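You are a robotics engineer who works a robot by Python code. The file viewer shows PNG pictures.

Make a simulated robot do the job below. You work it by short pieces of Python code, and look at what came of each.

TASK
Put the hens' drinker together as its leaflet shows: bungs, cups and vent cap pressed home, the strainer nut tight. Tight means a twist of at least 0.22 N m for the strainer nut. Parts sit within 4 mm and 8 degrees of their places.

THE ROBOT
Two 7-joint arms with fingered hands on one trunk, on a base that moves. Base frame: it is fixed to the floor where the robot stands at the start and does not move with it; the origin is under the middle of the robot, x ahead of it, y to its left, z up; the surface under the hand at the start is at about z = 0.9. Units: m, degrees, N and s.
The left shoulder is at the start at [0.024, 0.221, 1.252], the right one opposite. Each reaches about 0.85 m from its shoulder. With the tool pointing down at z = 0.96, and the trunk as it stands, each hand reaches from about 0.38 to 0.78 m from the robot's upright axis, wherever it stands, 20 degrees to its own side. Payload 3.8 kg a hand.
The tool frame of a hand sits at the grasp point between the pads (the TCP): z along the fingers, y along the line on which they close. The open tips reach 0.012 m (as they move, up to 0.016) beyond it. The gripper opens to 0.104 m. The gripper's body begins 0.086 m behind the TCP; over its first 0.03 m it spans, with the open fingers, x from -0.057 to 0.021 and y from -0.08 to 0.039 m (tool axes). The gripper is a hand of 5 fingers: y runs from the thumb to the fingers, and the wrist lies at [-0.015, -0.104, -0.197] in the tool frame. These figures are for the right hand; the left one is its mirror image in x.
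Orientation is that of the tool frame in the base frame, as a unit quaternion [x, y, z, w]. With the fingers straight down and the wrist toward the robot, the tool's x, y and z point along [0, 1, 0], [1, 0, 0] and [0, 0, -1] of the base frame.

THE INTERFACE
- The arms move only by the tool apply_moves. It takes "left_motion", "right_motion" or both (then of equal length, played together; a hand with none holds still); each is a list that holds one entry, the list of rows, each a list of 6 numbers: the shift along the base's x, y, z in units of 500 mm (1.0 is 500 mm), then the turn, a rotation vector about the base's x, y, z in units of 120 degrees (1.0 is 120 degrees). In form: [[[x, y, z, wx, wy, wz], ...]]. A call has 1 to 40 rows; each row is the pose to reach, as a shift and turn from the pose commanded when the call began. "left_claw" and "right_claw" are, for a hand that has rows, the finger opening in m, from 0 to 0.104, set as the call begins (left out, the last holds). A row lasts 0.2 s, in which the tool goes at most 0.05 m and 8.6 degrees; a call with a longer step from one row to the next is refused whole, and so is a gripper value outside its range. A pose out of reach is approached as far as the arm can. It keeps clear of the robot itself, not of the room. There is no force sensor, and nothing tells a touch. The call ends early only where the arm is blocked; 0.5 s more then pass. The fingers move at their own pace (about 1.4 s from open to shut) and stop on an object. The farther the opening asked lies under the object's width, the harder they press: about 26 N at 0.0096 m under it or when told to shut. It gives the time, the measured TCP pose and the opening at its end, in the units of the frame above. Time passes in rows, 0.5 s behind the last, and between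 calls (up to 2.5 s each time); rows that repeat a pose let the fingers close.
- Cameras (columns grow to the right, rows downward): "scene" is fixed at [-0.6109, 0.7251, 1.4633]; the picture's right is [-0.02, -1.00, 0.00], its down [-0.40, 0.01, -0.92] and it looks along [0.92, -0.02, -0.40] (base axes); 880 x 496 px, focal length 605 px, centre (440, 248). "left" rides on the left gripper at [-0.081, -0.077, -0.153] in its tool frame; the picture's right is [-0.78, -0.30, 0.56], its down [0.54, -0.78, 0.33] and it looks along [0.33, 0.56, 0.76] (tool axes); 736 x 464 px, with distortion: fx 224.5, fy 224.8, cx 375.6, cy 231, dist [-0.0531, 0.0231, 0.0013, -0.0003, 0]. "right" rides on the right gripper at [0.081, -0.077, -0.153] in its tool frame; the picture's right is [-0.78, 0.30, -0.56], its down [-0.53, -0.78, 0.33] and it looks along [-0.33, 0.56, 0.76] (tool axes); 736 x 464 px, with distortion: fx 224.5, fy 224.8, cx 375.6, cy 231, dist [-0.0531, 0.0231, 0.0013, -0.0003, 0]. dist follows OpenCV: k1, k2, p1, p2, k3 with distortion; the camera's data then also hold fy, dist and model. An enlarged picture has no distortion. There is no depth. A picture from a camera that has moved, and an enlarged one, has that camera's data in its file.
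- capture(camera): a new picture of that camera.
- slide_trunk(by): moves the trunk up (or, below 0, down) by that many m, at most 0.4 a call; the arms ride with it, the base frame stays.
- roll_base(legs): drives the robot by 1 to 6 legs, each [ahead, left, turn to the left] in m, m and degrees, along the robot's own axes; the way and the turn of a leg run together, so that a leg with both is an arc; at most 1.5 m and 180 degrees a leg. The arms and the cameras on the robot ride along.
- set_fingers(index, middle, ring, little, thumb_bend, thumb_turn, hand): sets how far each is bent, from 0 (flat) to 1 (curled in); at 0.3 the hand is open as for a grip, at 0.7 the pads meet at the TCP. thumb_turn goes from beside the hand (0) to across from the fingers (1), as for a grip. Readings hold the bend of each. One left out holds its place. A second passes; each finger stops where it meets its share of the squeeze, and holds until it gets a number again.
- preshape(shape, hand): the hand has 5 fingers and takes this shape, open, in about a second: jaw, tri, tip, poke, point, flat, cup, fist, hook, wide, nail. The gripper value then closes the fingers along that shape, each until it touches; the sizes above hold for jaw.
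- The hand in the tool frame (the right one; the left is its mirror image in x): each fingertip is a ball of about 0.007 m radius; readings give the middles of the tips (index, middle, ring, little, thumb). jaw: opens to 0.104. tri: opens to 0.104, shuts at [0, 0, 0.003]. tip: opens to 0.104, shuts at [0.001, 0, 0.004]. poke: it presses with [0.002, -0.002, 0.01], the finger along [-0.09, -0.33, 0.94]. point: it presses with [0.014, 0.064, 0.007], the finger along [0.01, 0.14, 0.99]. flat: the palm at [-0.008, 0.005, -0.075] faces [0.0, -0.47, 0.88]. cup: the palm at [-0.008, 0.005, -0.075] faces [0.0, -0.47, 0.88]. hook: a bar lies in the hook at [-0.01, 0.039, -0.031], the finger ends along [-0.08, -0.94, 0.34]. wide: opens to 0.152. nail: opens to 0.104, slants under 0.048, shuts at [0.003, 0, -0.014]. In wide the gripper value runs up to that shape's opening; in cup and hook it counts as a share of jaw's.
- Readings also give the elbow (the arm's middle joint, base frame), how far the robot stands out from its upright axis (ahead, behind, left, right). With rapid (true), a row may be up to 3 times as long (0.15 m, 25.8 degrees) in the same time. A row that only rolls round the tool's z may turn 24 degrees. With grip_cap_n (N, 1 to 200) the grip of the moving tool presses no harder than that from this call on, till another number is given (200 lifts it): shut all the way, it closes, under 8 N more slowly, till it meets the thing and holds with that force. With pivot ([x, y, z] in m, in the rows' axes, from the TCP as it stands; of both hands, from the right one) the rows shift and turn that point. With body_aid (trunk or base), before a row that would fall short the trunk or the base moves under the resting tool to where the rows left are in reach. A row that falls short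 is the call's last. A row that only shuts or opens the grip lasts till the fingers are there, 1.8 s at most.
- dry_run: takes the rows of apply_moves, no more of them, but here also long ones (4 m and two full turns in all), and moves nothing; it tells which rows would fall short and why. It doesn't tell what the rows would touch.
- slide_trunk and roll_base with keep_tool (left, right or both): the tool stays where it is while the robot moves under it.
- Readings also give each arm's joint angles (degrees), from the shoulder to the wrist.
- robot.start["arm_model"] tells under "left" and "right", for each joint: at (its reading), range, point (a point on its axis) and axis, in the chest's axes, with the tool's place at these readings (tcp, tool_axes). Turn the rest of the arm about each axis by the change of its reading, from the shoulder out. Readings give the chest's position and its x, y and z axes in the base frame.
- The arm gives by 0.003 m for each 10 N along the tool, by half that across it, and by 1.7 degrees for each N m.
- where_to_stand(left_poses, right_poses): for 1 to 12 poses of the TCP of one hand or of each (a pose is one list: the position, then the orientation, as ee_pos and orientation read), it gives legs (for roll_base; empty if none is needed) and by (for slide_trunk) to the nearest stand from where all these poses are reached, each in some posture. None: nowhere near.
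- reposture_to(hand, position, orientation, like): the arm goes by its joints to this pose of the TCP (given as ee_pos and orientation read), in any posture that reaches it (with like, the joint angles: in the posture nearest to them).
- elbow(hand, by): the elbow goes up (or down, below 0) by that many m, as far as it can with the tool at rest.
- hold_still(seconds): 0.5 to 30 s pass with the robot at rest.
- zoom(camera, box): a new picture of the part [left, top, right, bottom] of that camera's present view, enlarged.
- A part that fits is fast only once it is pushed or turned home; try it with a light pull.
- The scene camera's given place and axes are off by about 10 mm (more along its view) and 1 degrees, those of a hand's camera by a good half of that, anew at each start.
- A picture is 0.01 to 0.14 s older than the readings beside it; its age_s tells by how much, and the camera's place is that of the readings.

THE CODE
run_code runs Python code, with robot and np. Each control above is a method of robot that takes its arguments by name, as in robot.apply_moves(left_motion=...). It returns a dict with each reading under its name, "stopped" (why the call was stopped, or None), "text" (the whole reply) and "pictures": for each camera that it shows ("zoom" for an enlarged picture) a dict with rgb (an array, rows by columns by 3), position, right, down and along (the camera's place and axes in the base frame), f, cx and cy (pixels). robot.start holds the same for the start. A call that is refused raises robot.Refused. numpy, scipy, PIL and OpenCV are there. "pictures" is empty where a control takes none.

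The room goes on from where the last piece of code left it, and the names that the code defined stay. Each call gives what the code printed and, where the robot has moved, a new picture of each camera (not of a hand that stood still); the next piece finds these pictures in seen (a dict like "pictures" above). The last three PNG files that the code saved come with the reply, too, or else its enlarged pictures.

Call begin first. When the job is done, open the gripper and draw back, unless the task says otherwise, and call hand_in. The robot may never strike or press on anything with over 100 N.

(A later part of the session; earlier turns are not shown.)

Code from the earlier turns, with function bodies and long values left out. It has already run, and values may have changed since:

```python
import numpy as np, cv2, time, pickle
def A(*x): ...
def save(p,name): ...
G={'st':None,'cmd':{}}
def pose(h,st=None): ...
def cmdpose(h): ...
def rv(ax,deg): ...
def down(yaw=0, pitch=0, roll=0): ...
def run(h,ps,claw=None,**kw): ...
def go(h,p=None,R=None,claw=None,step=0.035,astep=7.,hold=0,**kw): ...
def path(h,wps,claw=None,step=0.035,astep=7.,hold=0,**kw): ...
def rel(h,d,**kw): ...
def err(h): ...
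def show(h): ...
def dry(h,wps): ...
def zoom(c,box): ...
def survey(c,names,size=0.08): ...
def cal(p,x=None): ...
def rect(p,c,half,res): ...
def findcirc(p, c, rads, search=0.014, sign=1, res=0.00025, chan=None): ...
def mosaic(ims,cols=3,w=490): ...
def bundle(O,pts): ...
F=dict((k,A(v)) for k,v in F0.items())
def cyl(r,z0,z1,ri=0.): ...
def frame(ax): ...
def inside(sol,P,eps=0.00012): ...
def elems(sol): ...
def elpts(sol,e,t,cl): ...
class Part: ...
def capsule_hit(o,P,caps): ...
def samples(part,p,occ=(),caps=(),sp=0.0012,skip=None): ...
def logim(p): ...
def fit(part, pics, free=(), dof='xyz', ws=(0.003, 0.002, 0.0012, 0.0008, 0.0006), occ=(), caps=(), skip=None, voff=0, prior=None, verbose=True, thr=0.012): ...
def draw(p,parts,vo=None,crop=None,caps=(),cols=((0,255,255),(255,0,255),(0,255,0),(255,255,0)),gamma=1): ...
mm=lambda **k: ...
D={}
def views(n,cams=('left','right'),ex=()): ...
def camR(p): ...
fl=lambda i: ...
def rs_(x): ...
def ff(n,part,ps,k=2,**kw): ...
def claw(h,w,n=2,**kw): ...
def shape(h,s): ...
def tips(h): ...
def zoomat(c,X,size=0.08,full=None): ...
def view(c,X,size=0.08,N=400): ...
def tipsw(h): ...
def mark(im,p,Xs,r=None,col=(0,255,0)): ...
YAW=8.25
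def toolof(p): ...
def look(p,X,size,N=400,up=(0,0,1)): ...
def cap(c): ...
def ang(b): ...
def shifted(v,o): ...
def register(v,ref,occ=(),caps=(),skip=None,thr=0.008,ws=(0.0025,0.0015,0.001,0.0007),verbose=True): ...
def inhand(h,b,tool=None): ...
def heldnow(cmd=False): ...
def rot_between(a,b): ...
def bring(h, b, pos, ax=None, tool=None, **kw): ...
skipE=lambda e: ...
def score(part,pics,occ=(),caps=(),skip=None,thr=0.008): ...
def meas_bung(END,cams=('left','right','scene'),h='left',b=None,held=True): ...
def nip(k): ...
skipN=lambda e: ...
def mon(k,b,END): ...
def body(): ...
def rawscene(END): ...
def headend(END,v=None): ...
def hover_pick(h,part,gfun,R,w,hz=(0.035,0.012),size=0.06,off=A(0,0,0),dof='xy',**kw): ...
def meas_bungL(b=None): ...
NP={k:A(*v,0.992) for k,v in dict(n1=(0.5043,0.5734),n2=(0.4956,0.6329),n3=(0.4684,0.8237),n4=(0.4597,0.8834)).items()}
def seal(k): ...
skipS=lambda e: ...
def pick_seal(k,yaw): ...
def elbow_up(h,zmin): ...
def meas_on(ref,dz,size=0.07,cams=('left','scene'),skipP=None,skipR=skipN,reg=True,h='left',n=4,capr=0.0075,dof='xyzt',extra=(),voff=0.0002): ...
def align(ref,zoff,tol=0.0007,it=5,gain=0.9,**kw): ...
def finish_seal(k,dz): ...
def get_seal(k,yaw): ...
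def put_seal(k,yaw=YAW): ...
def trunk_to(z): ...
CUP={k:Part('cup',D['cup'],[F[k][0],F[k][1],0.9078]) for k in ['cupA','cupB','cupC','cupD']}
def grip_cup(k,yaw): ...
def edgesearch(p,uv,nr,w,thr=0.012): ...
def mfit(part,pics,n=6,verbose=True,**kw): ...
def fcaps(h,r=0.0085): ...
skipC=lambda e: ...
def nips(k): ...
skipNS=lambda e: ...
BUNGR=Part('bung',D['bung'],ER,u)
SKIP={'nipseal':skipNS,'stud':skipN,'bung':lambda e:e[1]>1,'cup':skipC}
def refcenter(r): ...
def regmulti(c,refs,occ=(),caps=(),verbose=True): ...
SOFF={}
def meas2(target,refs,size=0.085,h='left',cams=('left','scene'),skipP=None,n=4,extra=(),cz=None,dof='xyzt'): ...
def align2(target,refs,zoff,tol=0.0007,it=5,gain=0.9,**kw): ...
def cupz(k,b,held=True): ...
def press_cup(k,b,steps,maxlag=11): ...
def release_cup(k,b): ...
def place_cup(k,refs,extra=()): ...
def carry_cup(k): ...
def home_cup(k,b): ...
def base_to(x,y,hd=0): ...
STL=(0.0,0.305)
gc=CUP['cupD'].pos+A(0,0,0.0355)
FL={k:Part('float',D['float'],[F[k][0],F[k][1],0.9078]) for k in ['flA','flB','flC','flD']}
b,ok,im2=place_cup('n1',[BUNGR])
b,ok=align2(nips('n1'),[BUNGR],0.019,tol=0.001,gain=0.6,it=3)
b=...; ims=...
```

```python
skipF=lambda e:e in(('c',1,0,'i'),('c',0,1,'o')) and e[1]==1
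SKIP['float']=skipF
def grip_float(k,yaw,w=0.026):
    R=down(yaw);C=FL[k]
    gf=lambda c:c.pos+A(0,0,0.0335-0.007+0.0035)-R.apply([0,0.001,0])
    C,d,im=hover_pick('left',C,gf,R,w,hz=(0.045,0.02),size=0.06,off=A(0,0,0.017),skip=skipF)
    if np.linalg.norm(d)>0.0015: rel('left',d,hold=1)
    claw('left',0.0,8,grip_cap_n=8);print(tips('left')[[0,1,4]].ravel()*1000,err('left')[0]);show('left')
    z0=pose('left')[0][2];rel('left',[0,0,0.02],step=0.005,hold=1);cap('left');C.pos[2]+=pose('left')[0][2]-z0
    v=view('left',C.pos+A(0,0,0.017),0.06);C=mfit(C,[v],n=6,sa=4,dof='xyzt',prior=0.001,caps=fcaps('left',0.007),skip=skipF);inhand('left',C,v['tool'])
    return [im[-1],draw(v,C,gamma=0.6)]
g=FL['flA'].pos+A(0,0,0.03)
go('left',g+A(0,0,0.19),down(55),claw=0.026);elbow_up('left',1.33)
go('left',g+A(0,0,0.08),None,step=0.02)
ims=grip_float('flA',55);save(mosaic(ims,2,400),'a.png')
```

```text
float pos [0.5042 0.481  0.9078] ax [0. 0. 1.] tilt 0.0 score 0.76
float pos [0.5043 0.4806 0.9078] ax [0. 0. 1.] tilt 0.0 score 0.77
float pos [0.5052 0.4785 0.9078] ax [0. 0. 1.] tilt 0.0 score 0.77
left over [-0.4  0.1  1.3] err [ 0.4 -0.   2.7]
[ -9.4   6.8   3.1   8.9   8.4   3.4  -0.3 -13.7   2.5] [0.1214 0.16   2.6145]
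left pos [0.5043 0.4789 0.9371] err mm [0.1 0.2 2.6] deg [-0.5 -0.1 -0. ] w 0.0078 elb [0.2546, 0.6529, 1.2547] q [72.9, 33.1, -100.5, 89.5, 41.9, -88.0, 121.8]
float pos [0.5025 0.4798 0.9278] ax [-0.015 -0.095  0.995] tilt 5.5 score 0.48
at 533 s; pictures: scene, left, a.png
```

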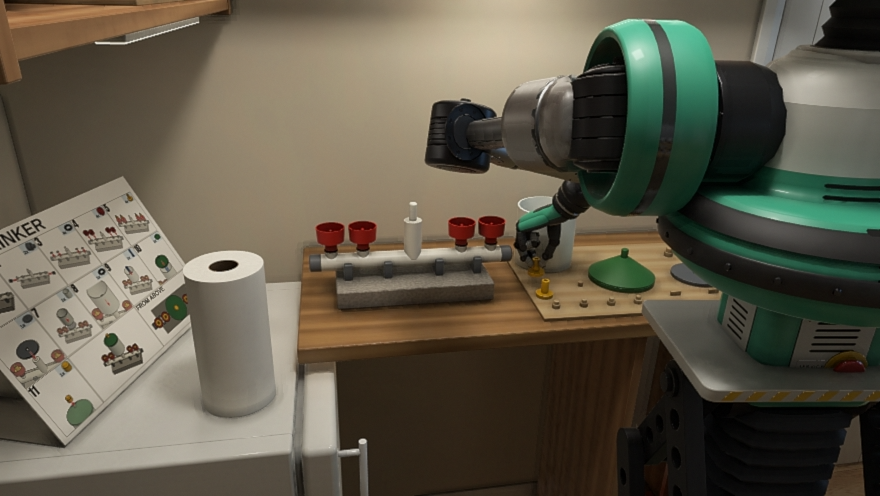

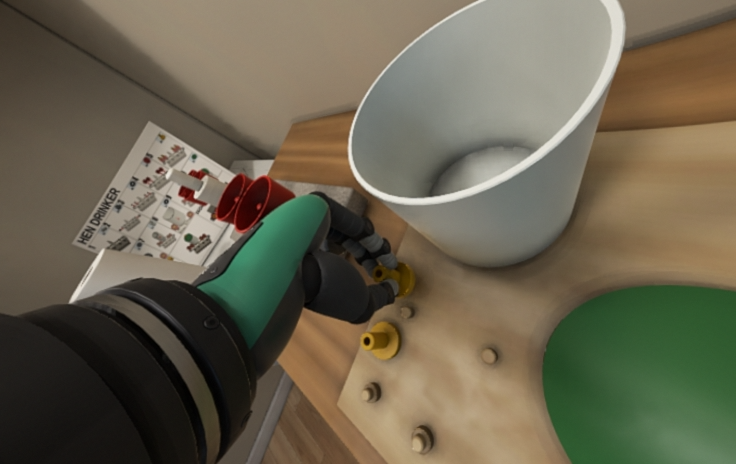

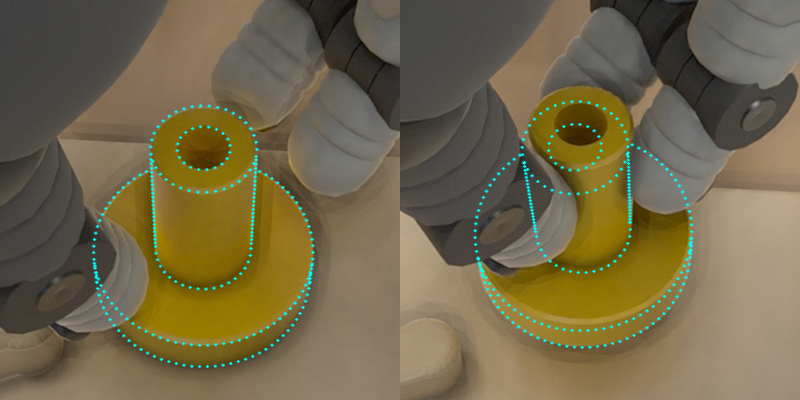

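```python
def cupat(k): return Part('cup',D['cup'],NP[k]+A(0,0,0.0054))
def meas3(k,n=4,sa=2.,sp=0.001,h='left'):
    b=heldnow();cp=fcaps(h,0.0075);T=cupat(k);X=b.pos+A(0,0,0.012);vs=[]
    for c in ('left','scene'):
        o=SOFF['cur'] if c=='scene' else regmulti(c,[T],[b],cp)
        vs.append(shifted(view(c,X,0.075,480),o))
    b=mfit(b,vs,n=n,sa=sa,sp=sp,dof='xyzt',voff=0.0002,caps=cp,skip=skipF,occ=[T])
    inhand(h,b);print('  offset mm',((b.pos-T.pos)*1000).round(2),'tilt',(np.degrees(b.ax[:2])).round(1),'lag',err(h)[0].round(1))
    G['ims']=[draw(v,[b,T],gamma=0.6) for v in vs];G['vs']=vs
    return b
for k in NP: SOFF['c'+k]=regmulti('scene',[cupat(k)])
def carry_float(k):
    T=NP[k];p=cmdpose('left')[0]
    path('left',[([p[0],p[1],1.13],None),([0.44,min(0.55,T[1]),1.15],down(YAW)),([0.41,T[1],1.15],None),(T+A(0,0,0.15),down(YAW))]);elbow_up('left',1.32)
    b=heldnow();bring('left',b,cupat(k).pos+A(0,0,0.044+0.014),step=0.02);show('left');SOFF['cur']=SOFF['c'+k]
carry_float('n4')
b=meas3('n4',n=12,sa=6,sp=0.002);save(mosaic(G['ims'],2,480),'a.png')
```

```text
reg scene [-0.16 -0.05 -0.36] ['cup [-0.5 -0.  -0.2] n381 0.89']
  reg scene [-0.13 -0.04 -0.3 ] ['cup [-0.7  0.  -0.1] n410 0.88']
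  reg scene [0.05 0.31 0.19] ['cup [-0.   0.3  0.2] n411 0.90']
  reg scene [0.04 0.48 0.26] ['cup [0.1 0.5 0.2] n411 0.90']
left pos [0.4599 0.8832 1.0844] err mm [0.6 0.4 1.5] deg [-0.2  0.1  0.3] w 0.007 elb [0.0381, 0.8098, 1.3305] q [77.6, 89.9, -86.2, 82.6, 90.6, -44.3, 1.2]
  reg left [-0.78  0.77  0.08] ['cup [-0.6  1.1 -0.9] n207 0.92']
float pos [0.4588 0.883  1.0553] ax [0.013 0.025 1.   ] tilt 1.6 score 0.74
  offset mm [-0.93 -0.38 57.85] tilt [0.7 1.4] lag [0.6 0.4 1.5]
at 540 s; pictures: scene, left, a.png
```

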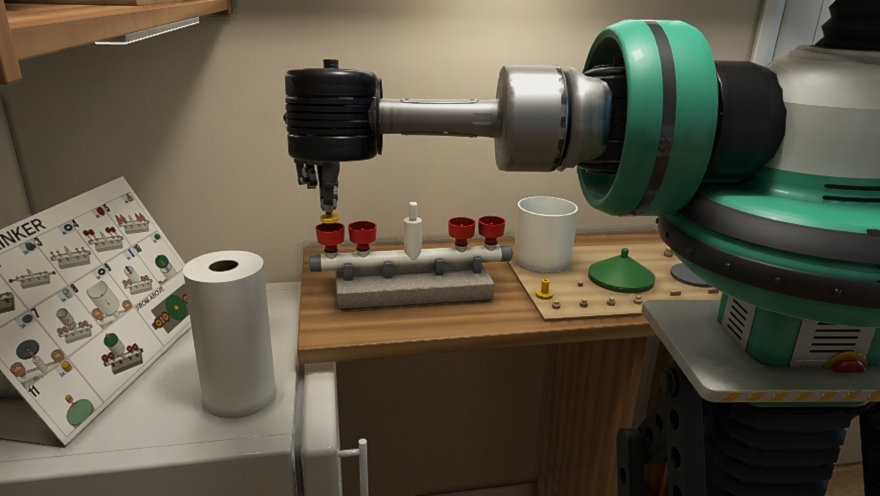

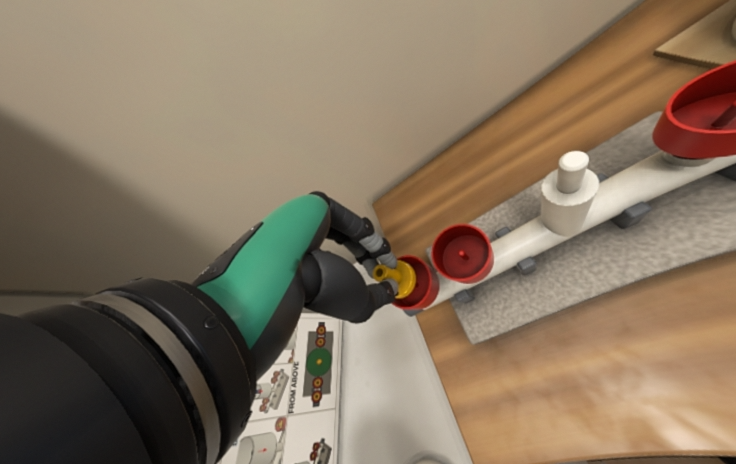

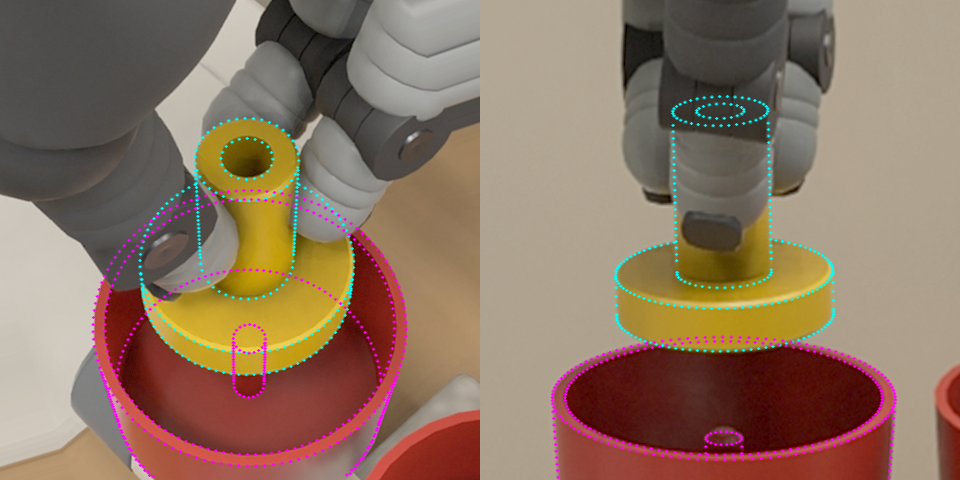

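```python
def align3(k,zoff,tol=0.0009,it=5,gain=0.7):
    T=cupat(k)
    for i in range(it):
        b=meas3(k);o=b.pos-T.pos
        if np.hypot(*o[:2])<tol and b.tilt()<2.5: return b,True
        if i==it-1: break
        if b.tilt()>=2.5: bring('left',b,T.pos+A(0,0,zoff),[0,0,1],step=0.003)
        else: rel('left',[-o[0]*gain,-o[1]*gain,np.clip(zoff-o[2],-0.003,0.003)*0.7],step=0.002,hold=1)
    return b,False
def thread_float(k,b):
    T=cupat(k);bring('left',b,T.pos+A(0,0,0.042),[0,0,1],step=0.004)
    b,ok=align3(k,0.0415);ims=list(G['ims'])
    if not ok: print('not aligned');return b,ims,False
    o=b.pos-T.pos;l0=G['held'][2].copy();e0=err('left')[0][2]
    rel('left',[-o[0]*0.5,-o[1]*0.5,-(o[2]-0.033)],step=0.0015,hold=1)
    b=meas3(k);ims+=G['ims'];slip=(G['held'][2]-l0)*1000;print('  slip',slip.round(1),'lag',round(err('left')[0][2]-e0,1))
    return b,ims,(b.pos-T.pos)[2]<0.0355 and b.tilt()<6
b,ims,ok=thread_float('n4',b);print(ok);save(mosaic(ims,4,380),'a.png')
```

```text
reg left [-0.26  0.59  0.17] ['cup [ 0.   1.1 -0.9] n183 0.91']
float pos [0.4595 0.8824 1.0388] ax [0.001 0.008 1.   ] tilt 0.5 score 0.76
  offset mm [-0.18 -1.01 41.42] tilt [0.1 0.4] lag [1.3 0.6 1.6]
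  reg left [-0.36 -0.62 -0.36] ['cup [-0.2 -0.4 -0.8] n173 0.94']
float pos [0.4574 0.882  1.0397] ax [ 0.031 -0.018  0.999] tilt 2.0 score 0.55
  offset mm [-2.28 -1.41 42.3 ] tilt [ 1.8 -1. ] lag [-1.  -1.4  0.1]
  reg left [0.4  0.11 0.16] ['cup [ 0.5  0.3 -0.3] n182 0.95']
float pos [0.4594 0.8837 1.0394] ax [ 0.031 -0.021  0.999] tilt 2.1 score 0.80
  offset mm [-0.29  0.33 41.98] tilt [ 1.8 -1.2] lag [-1.3  0.8  0.6]
  reg left [0.36 1.   0.54] ['cup [ 0.7  1.4 -0.4] n177 0.93']
float pos [0.46   0.8836 1.0314] ax [ 0.062 -0.002  0.998] tilt 3.6 score 0.68
  offset mm [ 0.3   0.22 34.05] tilt [ 3.6 -0.1] lag [1.3 0.1 2.2]
  slip [ 1.  -2.   0.5] lag 1.6
True
at 545 s; pictures: scene, left, a.png
```

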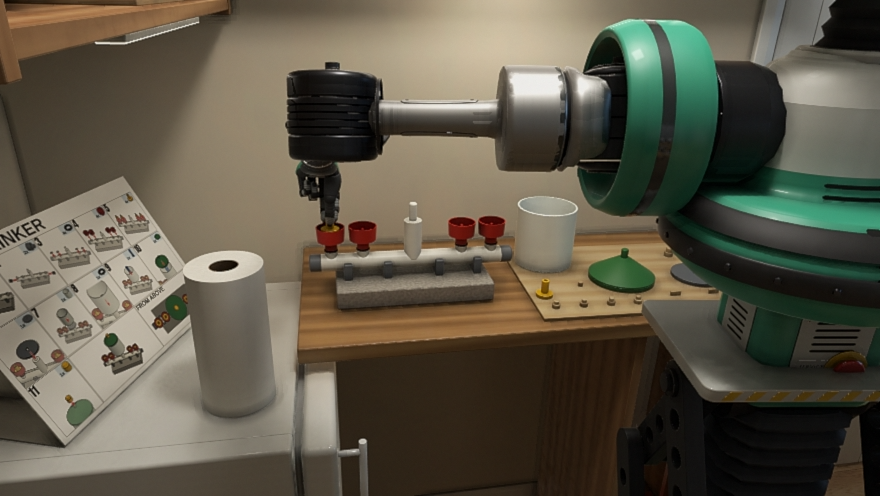

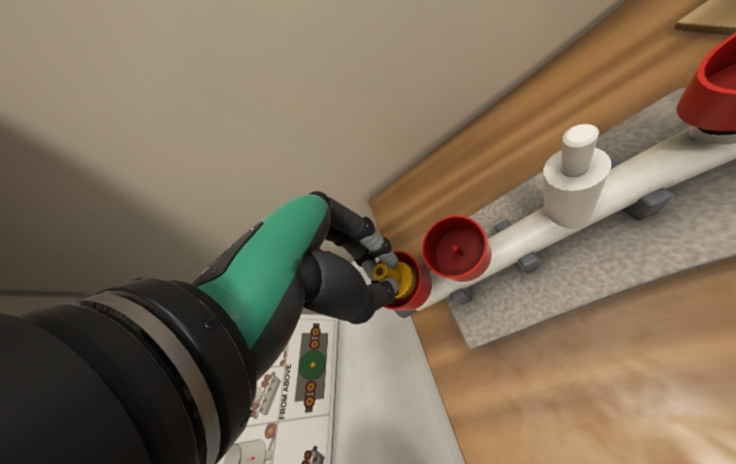

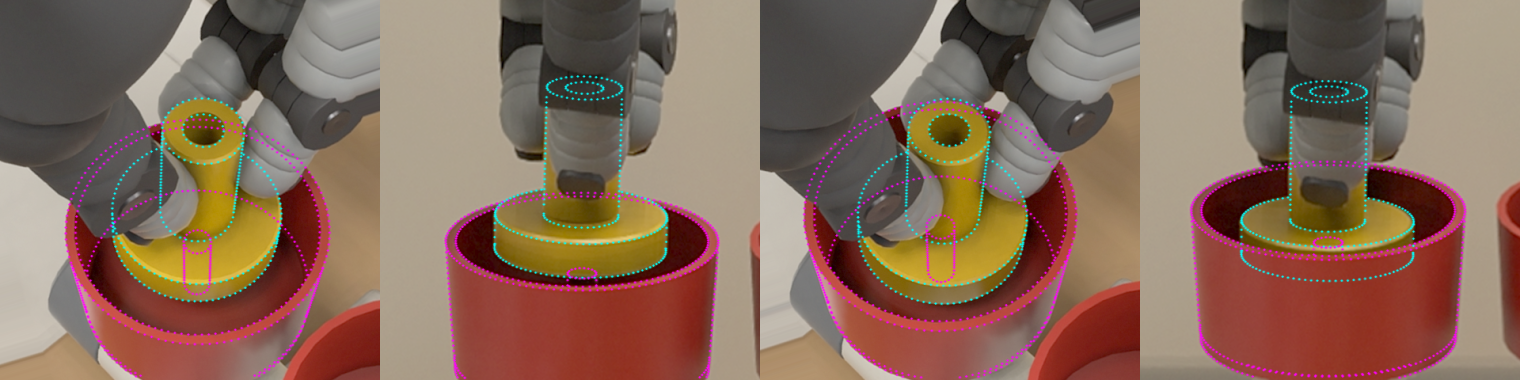

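```python
PF={}
def finish_float(k,b):
    T=cupat(k);o=b.pos-T.pos;e0=err('left')[0][2]
    rel('left',[0,0,-(o[2]-0.025)],step=0.0015,hold=1);b=meas3(k);print('  lag',round(err('left')[0][2]-e0,1));ims=G['ims'][:1]
    if (b.pos-T.pos)[2]>0.029: print('NOT DOWN');return ims,False
    claw('left',0.020,4);rel('left',[0,0,0.03],step=0.005);rel('left',[0,0,0.04],step=0.02,hold=1)
    X=T.pos+A(0,0,0.035);cp=fcaps('left')
    vs=[shifted(view('left',X,0.075,400),regmulti('left',[T],[],cp,False)),shifted(view('scene',X,0.075,400),SOFF['cur'])]
    q=mfit(Part('float',D['float'],T.pos+A(0,0,0.019)),vs,n=4,dof='xyzt',occ=[T],caps=cp,skip=skipF,voff=0.0002);print('  rests at',((q.pos-T.pos)*1000).round(1));PF[k]=q
    rel('left',[0,0,0.03],step=0.03)
    return ims+[255*(v['rgb']/255.)**0.6 for v in vs],True
ims,ok=finish_float('n4',b);save(mosaic(ims,3,380),'a.png')
```

```text
reg left [ 0.71 -1.26 -0.33] ['cup [ 0.9 -1.1 -0.8] n153 0.90']
float pos [0.4594 0.8839 1.0225] ax [ 0.047 -0.001  0.999] tilt 2.7 score 0.70
  offset mm [-0.3   0.5  25.07] tilt [ 2.7 -0. ] lag [-1.8 -0.9  3.6]
  lag 1.3
float pos [0.4599 0.8835 1.0166] ax [0.006 0.003 1.   ] tilt 0.4 score 0.73
  rests at [ 0.2  0.1 19.2]
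at 551 s; pictures: scene, left, a.png
```

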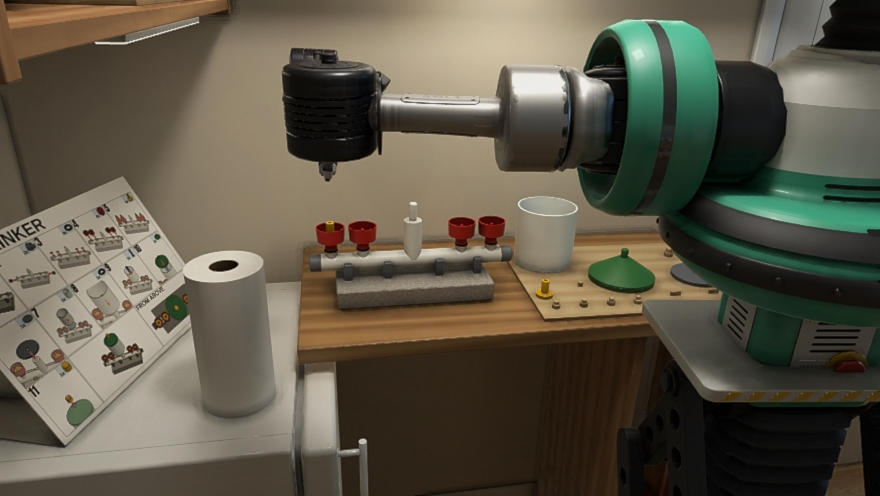

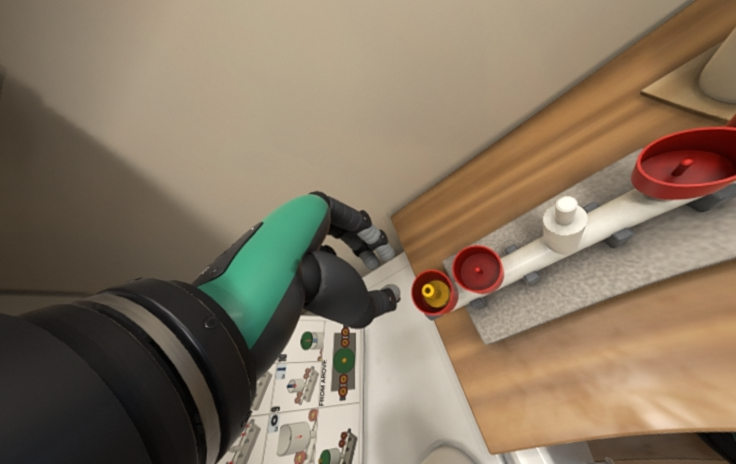

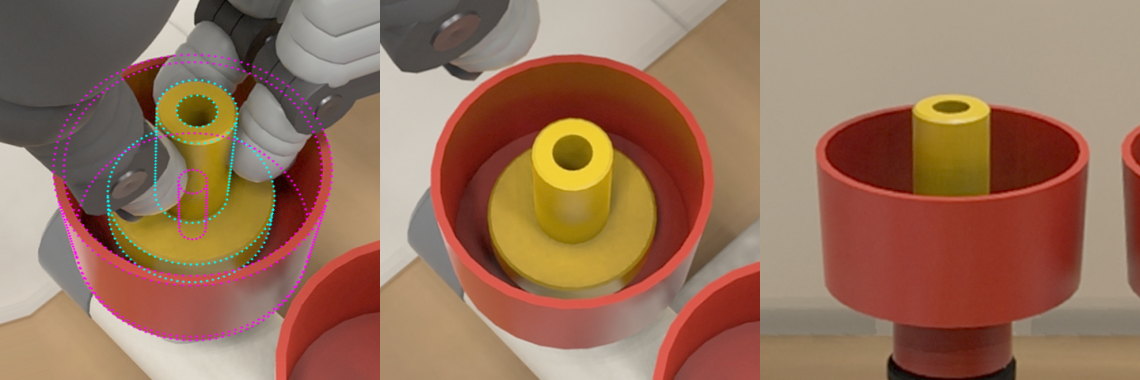

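```python
def do_float(k):
    carry_float(k)
    b=meas3(k,n=12,sa=6,sp=0.002);ims=list(G['ims'])
    if b.score<0.6: print('poor fit');return b,ims
    b,im,ok=thread_float(k,b);ims=im[-2:]
    if ok:
        im,ok=finish_float(k,b);ims+=im
    return b,ims
g=FL['flB'].pos+A(0,0,0.03)
path('left',[([0.41,0.85,1.15],down(YAW)),([0.42,0.55,1.15],None),(g+A(0,0,0.17),down(25))],claw=0.026);elbow_up('left',1.33)
go('left',g+A(0,0,0.08),None,step=0.02)
im0=grip_float('flB',25)
b,ims=do_float('n3');save(mosaic(im0[1:]+ims,6,250),'a.png')
```

```text
float pos [0.4451 0.4682 0.9078] ax [0. 0. 1.] tilt 0.0 score 0.71
float pos [0.4436 0.47   0.9078] ax [0. 0. 1.] tilt 0.0 score 0.79
float pos [0.4449 0.4695 0.9078] ax [0. 0. 1.] tilt 0.0 score 0.77
left over [0.5 0.7 0.8] err [-2.6  1.2  0.8]
[ -8.4   8.4   4.2   8.    7.5   2.8  -0.5 -12.7   1.6] [-2.4904  1.4604  1.1344]
left pos [0.4435 0.47   0.9376] err mm [-2.5  1.5  1.1] deg [0.1 0.2 0.2] w 0.0078 elb [0.2152, 0.7131, 1.2652] q [73.4, 46.7, -106.0, 111.5, 29.6, -76.6, 107.4]
float pos [0.4444 0.4694 0.9282] ax [0.017 0.038 0.999] tilt 2.4 score 0.81
left pos [0.4692 0.826  1.0859] err mm [-2.5  0.2  2.2] deg [ 0.1 -0.1 -0.1] w 0.0074 elb [0.0385, 0.8134, 1.3307] q [81.7, 90.2, -89.0, 93.2, 80.3, -46.0, 15.3]
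  reg left [0.82 0.01 0.23] ['cup [ 1.3  0.6 -1.4] n263 0.92']
float pos [0.4683 0.8238 1.0557] ax [0.032 0.049 0.998] tilt 3.4 score 0.69
  offset mm [-0.08  0.12 58.33] tilt [1.8 2.8] lag [-2.5  0.2  2.2]
  reg left [-0.17  0.26  0.06] ['cup [ 0.4  1.1 -1.8] n232 0.89']
float pos [0.4687 0.8234 1.039 ] ax [0.001 0.005 1.   ] tilt 0.3 score 0.74
  offset mm [ 0.29 -0.34 41.58] tilt [0.1 0.3] lag [-1.8 -0.2  1.6]
  reg left [-0.53  0.07 -0.14] ['cup [-0.4  0.3 -0.6] n223 0.92']
float pos [0.4682 0.824  1.0305] ax [ 0.002 -0.004  1.   ] tilt 0.3 score 0.71
  offset mm [-0.22  0.34 33.09] tilt [ 0.1 -0.2] lag [-2.1  0.8  0.2]
  slip [-0.4 -0.  -1.5] lag -1.4
  reg left [ 0.75 -1.05 -0.23] ['cup [ 1.  -0.8 -0.9] n203 0.94']
float pos [0.4682 0.8244 1.0222] ax [ 0.006 -0.003  1.   ] tilt 0.4 score 0.65
  offset mm [-0.2   0.68 24.78] tilt [ 0.4 -0.1] lag [-2.3  0.5  0.8]
  lag 0.6
float pos [0.4684 0.8241 1.0166] ax [0.006 0.003 1.   ] tilt 0.4 score 0.73
  rests at [-0.   0.4 19.2]
at 581 s; pictures: scene, left, a.png
```

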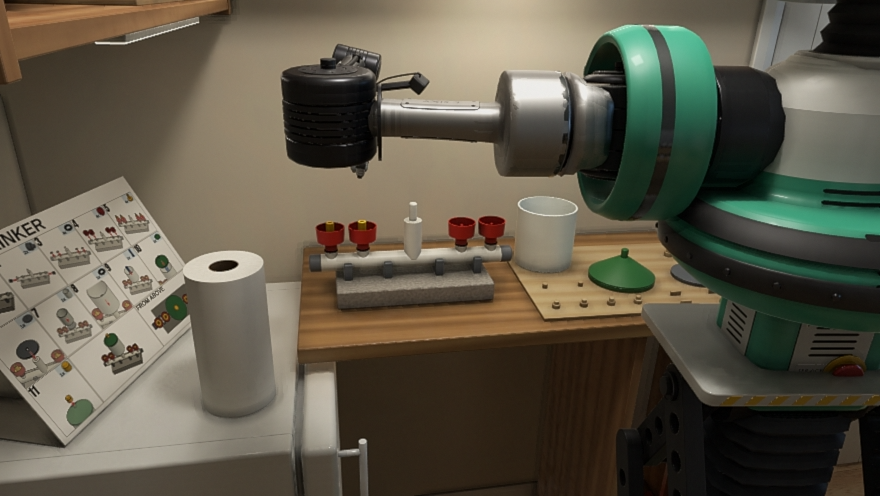

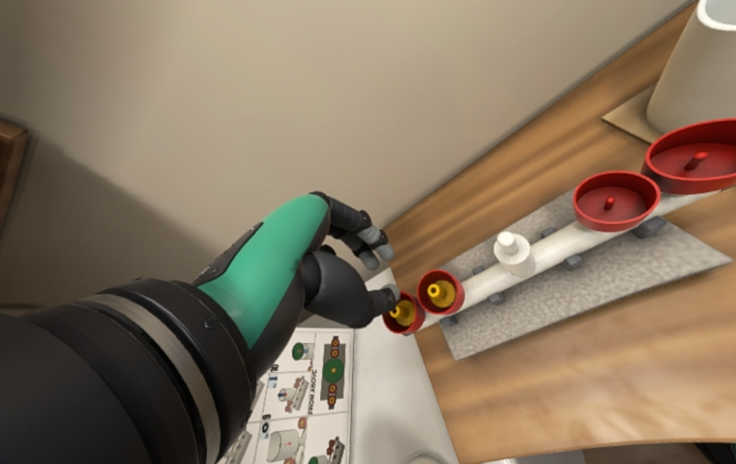

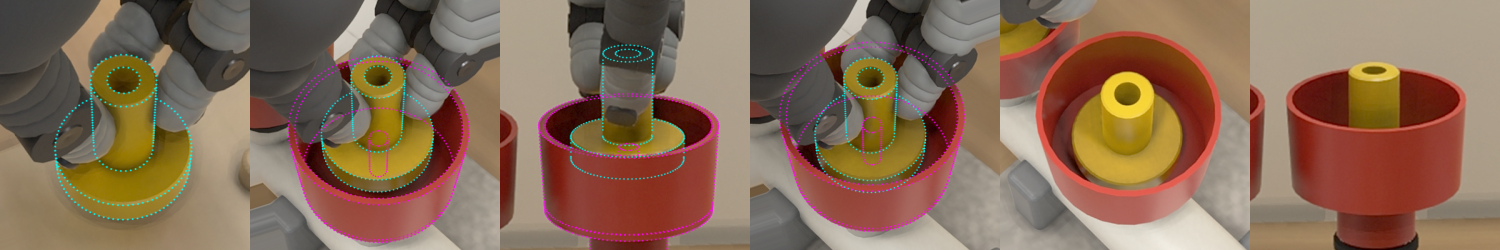

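```python
def fetch_float(k):
    p=cmdpose('left')[0]
    path('left',[([0.42,p[1],1.15],down(YAW)),([0.46,0.50,1.15],None)],claw=0.026)
    base_to(0.0,0.08)
    g=FL[k].pos+A(0,0,0.03)
    go('left',g+A(0,0,0.17),down(YAW));elbow_up('left',1.32)
    go('left',g+A(0,0,0.08),None,step=0.02)
    im0=grip_float(k,YAW)
    rel('left',[0,0,0.13],step=0.02);go('left',[0.46,0.28,1.15],None)
    base_to(*STL)
    return im0
im0=fetch_float('flC')
b,ims=do_float('n2');save(mosaic(im0[1:]+ims,6,250),'a.png')
```

```text
base [-0.0025, 0.0806, -0.0]
float pos [0.4431 0.0732 0.9078] ax [0. 0. 1.] tilt 0.0 score 0.77
float pos [0.4422 0.0716 0.9078] ax [0. 0. 1.] tilt 0.0 score 0.66
float pos [0.4428 0.0729 0.9078] ax [0. 0. 1.] tilt 0.0 score 0.77
left over [0.6 0.3 0.9] err [-0.6 -0.1  0.7]
[ -9.   10.    4.9   9.3  10.    4.2  -1.  -10.    4.8] [-0.3617 -0.0511  1.1873]
left pos [0.4409 0.0711 0.9379] err mm [-0.4 -0.1  1.2] deg [-0.2 -0.  -0.2] w 0.0026 elb [0.2771, 0.3803, 1.2404] q [73.1, 20.9, -104.6, 99.9, 31.5, -77.5, 102.3]
float pos [0.4429 0.0718 0.9278] ax [0.016 0.037 0.999] tilt 2.3 score 0.80
base [0.0011, 0.3046, 0.2]
left pos [0.493  0.635  1.0843] err mm [ 0.1  0.4 -0.8] deg [-0.2  0.1  0.2] w 0.0034 elb [0.107, 0.8059, 1.3159] q [82.7, 76.8, -89.8, 112.7, 56.2, -59.1, 54.5]
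  reg left [-0.3   0.31  0.03] ['cup [-0.4  0.2  0.2] n231 0.84']
float pos [0.4939 0.6336 1.0549] ax [0.009 0.051 0.999] tilt 3.0 score 0.72
  offset mm [-1.75  0.71 57.49] tilt [0.5 2.9] lag [ 0.1  0.4 -0.8]
  reg left [ 0.12 -1.34 -0.55] ['cup [-0.1 -1.7  0.1] n194 0.89']
float pos [0.496  0.6328 1.04  ] ax [-0.004 -0.002  1.   ] tilt 0.2 score 0.70
  offset mm [ 0.4  -0.14 42.62] tilt [-0.2 -0.1] lag [0.8 0.5 0.2]
  reg left [ 0.31 -0.85 -0.29] ['cup [ 0.3 -0.9 -0.4] n175 0.93']
float pos [0.4962 0.6331 1.0306] ax [-0.012 -0.007  1.   ] tilt 0.8 score 0.58
  offset mm [ 0.57  0.23 33.19] tilt [-0.7 -0.4] lag [-0.2  0.6 -0. ]
  slip [-0.   1.4 -0.4] lag -0.3
  reg left [ 0.36 -0.17  0.04] ['cup [ 0.3 -0.3  0.2] n101 0.59']
float pos [0.4969 0.6331 1.0219] ax [-0.021 -0.05   0.999] tilt 3.1 score 0.56
  offset mm [ 1.26  0.16 24.47] tilt [-1.2 -2.9] lag [-0.9 -0.4 -0.5]
  lag -0.4
float pos [0.4949 0.6326 1.0166] ax [0.007 0.001 1.   ] tilt 0.4 score 0.71
  rests at [-0.7 -0.3 19.2]
at 617 s; pictures: scene, right, left, a.png
```

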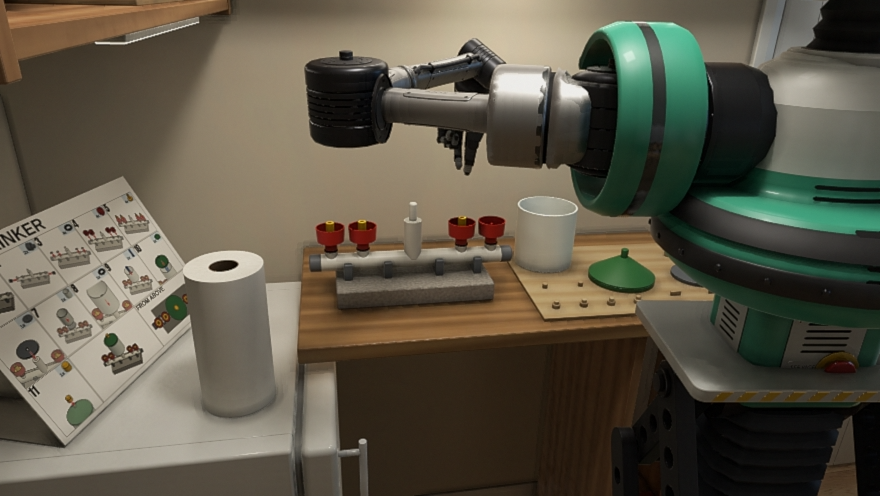

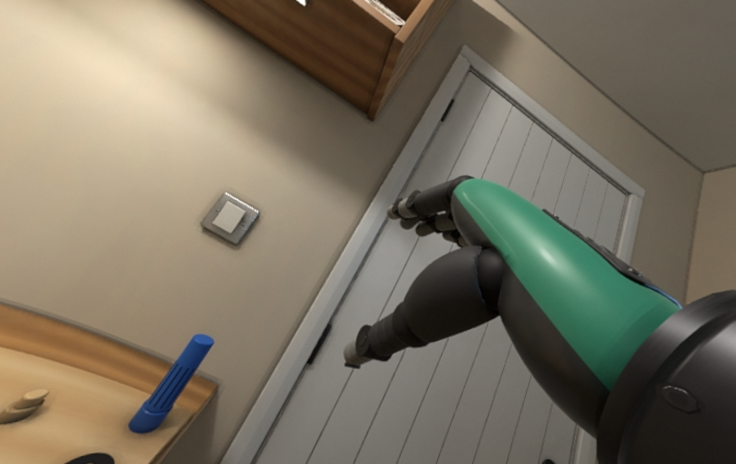

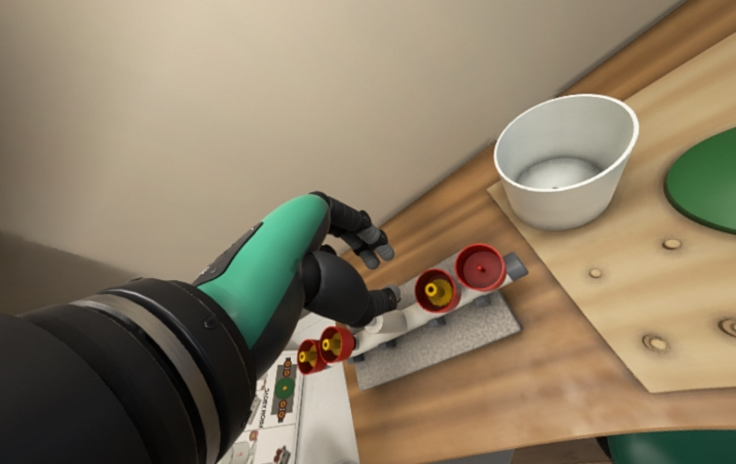

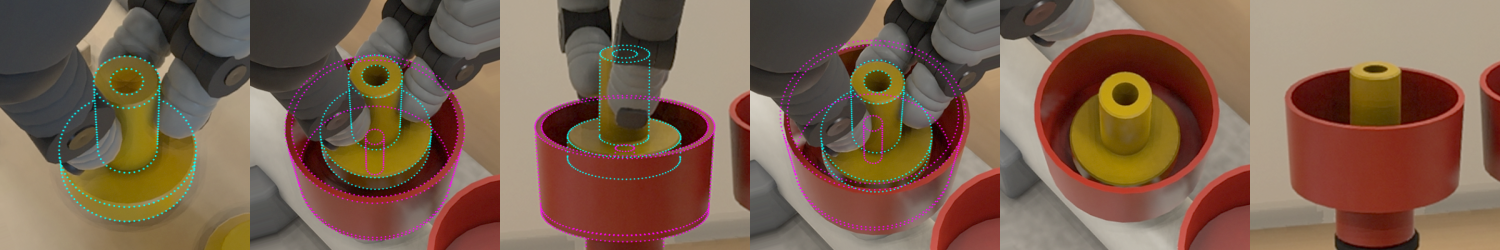

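```python
im0=fetch_float('flD')
b,ims=do_float('n1');save(mosaic(im0[1:]+ims,6,250),'a.png')
```

```text
base [-0.004, 0.0799, -0.4]
float pos [0.5275 0.0133 0.9078] ax [0. 0. 1.] tilt 0.0 score 0.81
float pos [0.5283 0.0139 0.9078] ax [0. 0. 1.] tilt 0.0 score 0.81
float pos [0.528  0.0138 0.9078] ax [0. 0. 1.] tilt 0.0 score 0.78
left over [ 0.4 -0.4  0. ] err [-0.   2.6  0.1]
[ -7.8   8.8   4.3   8.9  10.    3.6   0.1 -10.5   3.3] [-0.1015  2.5664  0.2766]
left pos [0.5275 0.0147 0.9362] err mm [-0.1  2.6  0.3] deg [-0.1 -0.1  0.3] w 0.0063 elb [0.2881, 0.2967, 1.24] q [72.8, 4.5, -101.7, 70.2, 38.0, -69.0, 92.1]
float pos [0.527  0.015  0.9278] ax [0.028 0.007 1.   ] tilt 1.6 score 0.80
base [-0.0021, 0.3086, -0.2]
left pos [0.5047 0.5744 1.0821] err mm [ 1.3  2.8 -1.5] deg [-0.3  0.2  0. ] w 0.0063 elb [0.1512, 0.7858, 1.3182] q [84.3, 67.7, -92.1, 113.1, 52.1, -64.1, 63.8]
  reg left [ 0.09 -0.14 -0.03] ['cup [ 0.2 -0.  -0.4] n118 0.52']
float pos [0.5029 0.574  1.055 ] ax [0.034 0.009 0.999] tilt 2.0 score 0.63
  offset mm [-1.41  0.63 57.64] tilt [2.  0.5] lag [ 1.3  2.8 -1.5]
  reg left [-0.05 -1.62 -0.66] ['cup [ 0.2 -1.4 -1.4] n197 0.89']
float pos [0.5052 0.5732 1.0397] ax [0.004 0.012 1.   ] tilt 0.7 score 0.74
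  offset mm [ 0.89 -0.2  42.33] tilt [0.2 0.7] lag [-0.1  1.8 -0.2]
  reg left [-0.83 -0.63 -0.51] ['cup [-0.8 -0.5 -0.9] n196 0.92']
float pos [0.5044 0.5745 1.039 ] ax [0.002 0.015 1.   ] tilt 0.9 score 0.72
  offset mm [ 0.1   1.11 41.59] tilt [0.1 0.9] lag [ 0.1  2.9 -0.4]
  reg left [-0.05 -0.25 -0.12] ['cup [ 0.2  0.  -0.9] n193 0.91']
float pos [0.5048 0.5736 1.0387] ax [0.002 0.016 1.   ] tilt 0.9 score 0.72
  offset mm [ 0.5   0.19 41.26] tilt [0.1 0.9] lag [-0.8  3.3 -0.2]
  reg left [ 0.36 -1.01 -0.3 ] ['cup [ 0.6 -0.7 -1. ] n184 0.92']
float pos [0.5047 0.5728 1.0311] ax [0.007 0.011 1.   ] tilt 0.8 score 0.59
  offset mm [ 0.41 -0.62 33.69] tilt [0.4 0.6] lag [0.  2.6 0.1]
  slip [ 0.1 -0.7 -0.4] lag 0.3
  reg left [ 0.02 -0.7  -0.3 ] ['cup [ 0.3 -0.3 -1.2] n157 0.87']
float pos [0.5041 0.5728 1.0226] ax [-0.001 -0.004  1.   ] tilt 0.2 score 0.65
  offset mm [-0.18 -0.65 25.18] tilt [-0.  -0.2] lag [-0.5  2.8 -0. ]
  lag -0.1
float pos [0.5039 0.5729 1.0164] ax [0.01  0.007 1.   ] tilt 0.7 score 0.70
  rests at [-0.4 -0.5 19. ]
at 654 s; pictures: scene, left, a.png
```

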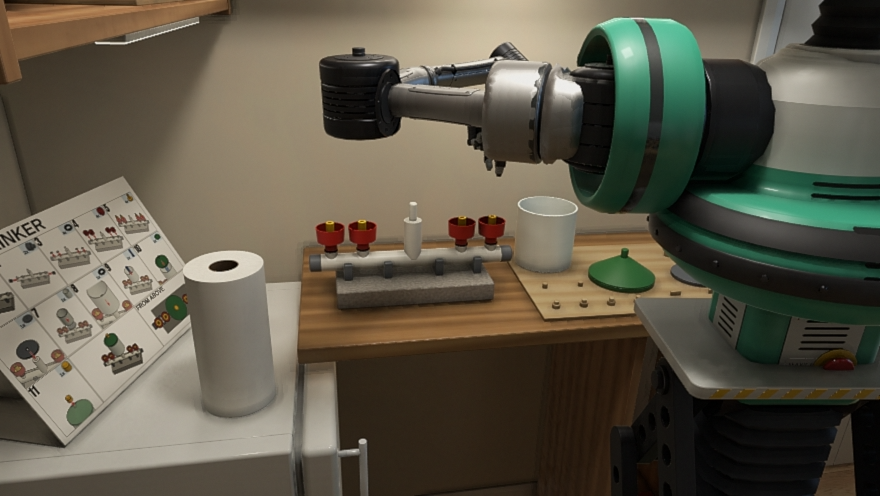

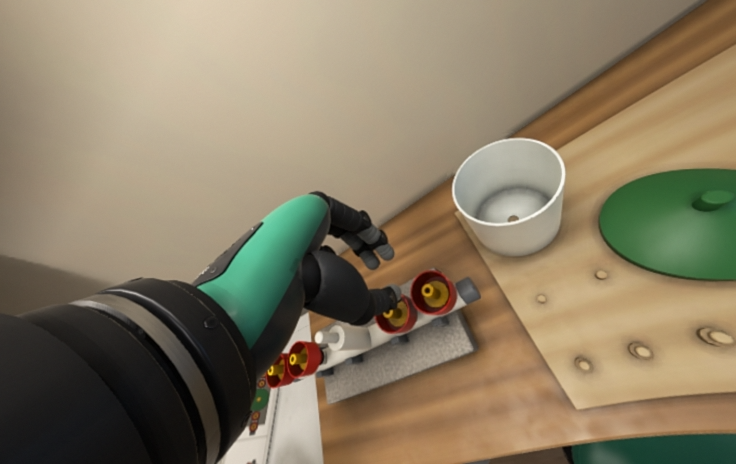

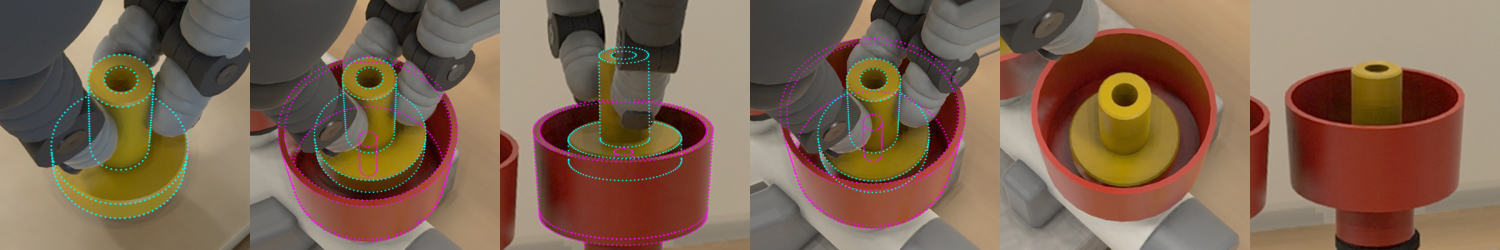

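```python
go('left',[0.44,0.52,1.18],down(YAW))
shape('left','wide')
for w in [0.15,0.135,0.125,0.115,0.104,0.095]:
    claw('left',w,3);s=G['st']
    print(w,s['left_gripper_width'],s['left_bend'],(tips('left')*1000).round(0).astype(int).tolist())
claw('left',0.125,3)
```

```text
0.15 0.1507 [0.15, 0.17, 0.14, 0.01, 0.0, 1.0] [[-6, 81, -14], [11, 82, -13], [28, 82, -16], [45, 76, -36], [0, -82, -14]]
0.135 0.1347 [0.21, 0.21, 0.19, 0.11, 0.0, 1.0] [[-6, 74, -7], [11, 75, -6], [27, 75, -8], [43, 70, -30], [1, -75, -7]]
0.125 0.126 [0.25, 0.25, 0.23, 0.16, 0.0, 1.0] [[-6, 69, -4], [11, 69, -2], [27, 71, -7], [42, 67, -26], [0, -70, -4]]
0.115 0.1165 [0.28, 0.27, 0.26, 0.24, 0.18, 0.97] [[-6, 64, -1], [11, 65, 1], [27, 66, -3], [43, 61, -23], [0, -64, -1]]
0.104 0.0976 [0.3, 0.3, 0.3, 0.3, 0.35, 0.97] [[-6, 60, 4], [11, 59, 4], [27, 60, 0], [42, 57, -18], [0, -60, 0]]
0.095 0.0956 [0.33, 0.33, 0.33, 0.37, 0.17, 0.97] [[-6, 56, 5], [11, 55, 4], [26, 56, -1], [42, 52, -16], [0, -53, 3]]
at 666 s; pictures: scene, left
```

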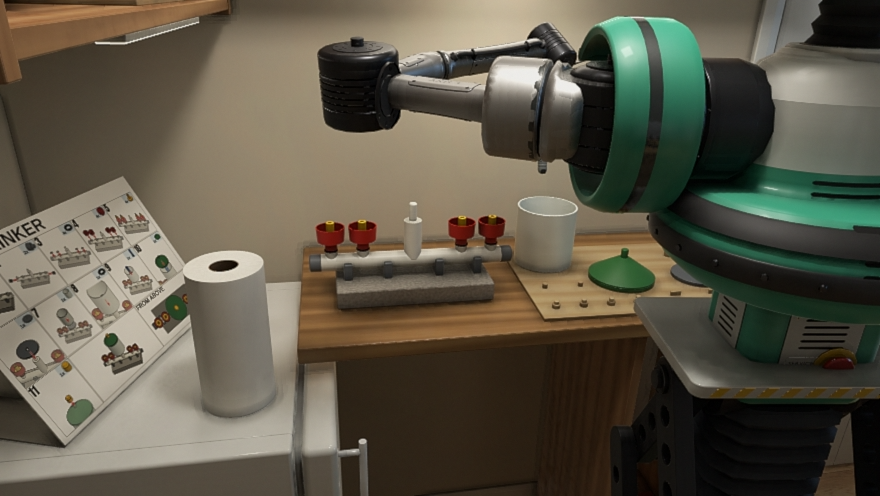

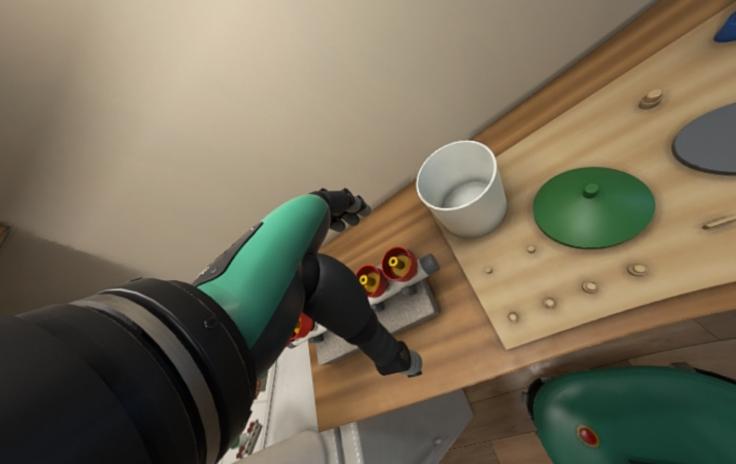

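```python
base_to(0.0,0.10)
DISC=Part('ring',D['disc'],[0.5349,0.1273,0.9158]);R=down(35,1.2)
gf=lambda c:c.pos+A(0,0,0.003)
go('left',gf(DISC)+A(0,0,0.17),R,claw=0.118);elbow_up('left',1.32)
go('left',gf(DISC)+A(0,0,0.08),None,step=0.02)
def fcaps(h,r=0.0085):
    p,R=pose(h);T=tips(h);out=[]
    for i in range(5):
        t=T[i];sg=1 if i<4 else -1
        if t[2]<-0.04: continue
        k0=max(0.0,1-abs(t[1])/0.07)*1.5
        pts=[t,t+A(0,sg*0.010*min(1,k0),-0.018),t+A(0,sg*0.015*min(1,k0)-sg*0.01*(k0<0.5),-0.038),t*A(1,0.5,0)+A(0,sg*0.022*min(1,k0+0.5),-0.067)]
        for k in range(3): out.append((p+R.apply(pts[k]),p+R.apply(pts[k+1]),r+0.002*k+(0.003*k if i==4 else 0)))
    t=T[4];out.append((p+R.apply([0,max(t[1]*0.5-0.022,-0.048),-0.062]),p+R.apply([0,-0.03,-0.09]),0.0185))
    return out
C,d,im=hover_pick('left',DISC,gf,R,0.118,hz=(0.035,0.012),size=0.14,skip=skipS)
print(tipsw('left'));save(mosaic(im,3,450),'a.png')
```

```text
base [0.0063, 0.0971, -0.3]
ring pos [0.5355 0.1276 0.9158] ax [0. 0. 1.] tilt 0.0 score 0.57
ring pos [0.5342 0.1273 0.9158] ax [0. 0. 1.] tilt 0.0 score 0.51
ring pos [0.5343 0.1292 0.9158] ax [0. 0. 1.] tilt 0.0 score 0.56
left over [ 0.5  1.1 -0.5] err [-1.   1.6  0.7]
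[[0.5913 0.1605 0.9215]
 [0.5821 0.1746 0.9205]
 [0.5735 0.188  0.9243]
 [0.5624 0.1995 0.9441]
 [0.4792 0.0901 0.9192]]
at 675 s; pictures: scene, right, left, a.png
```

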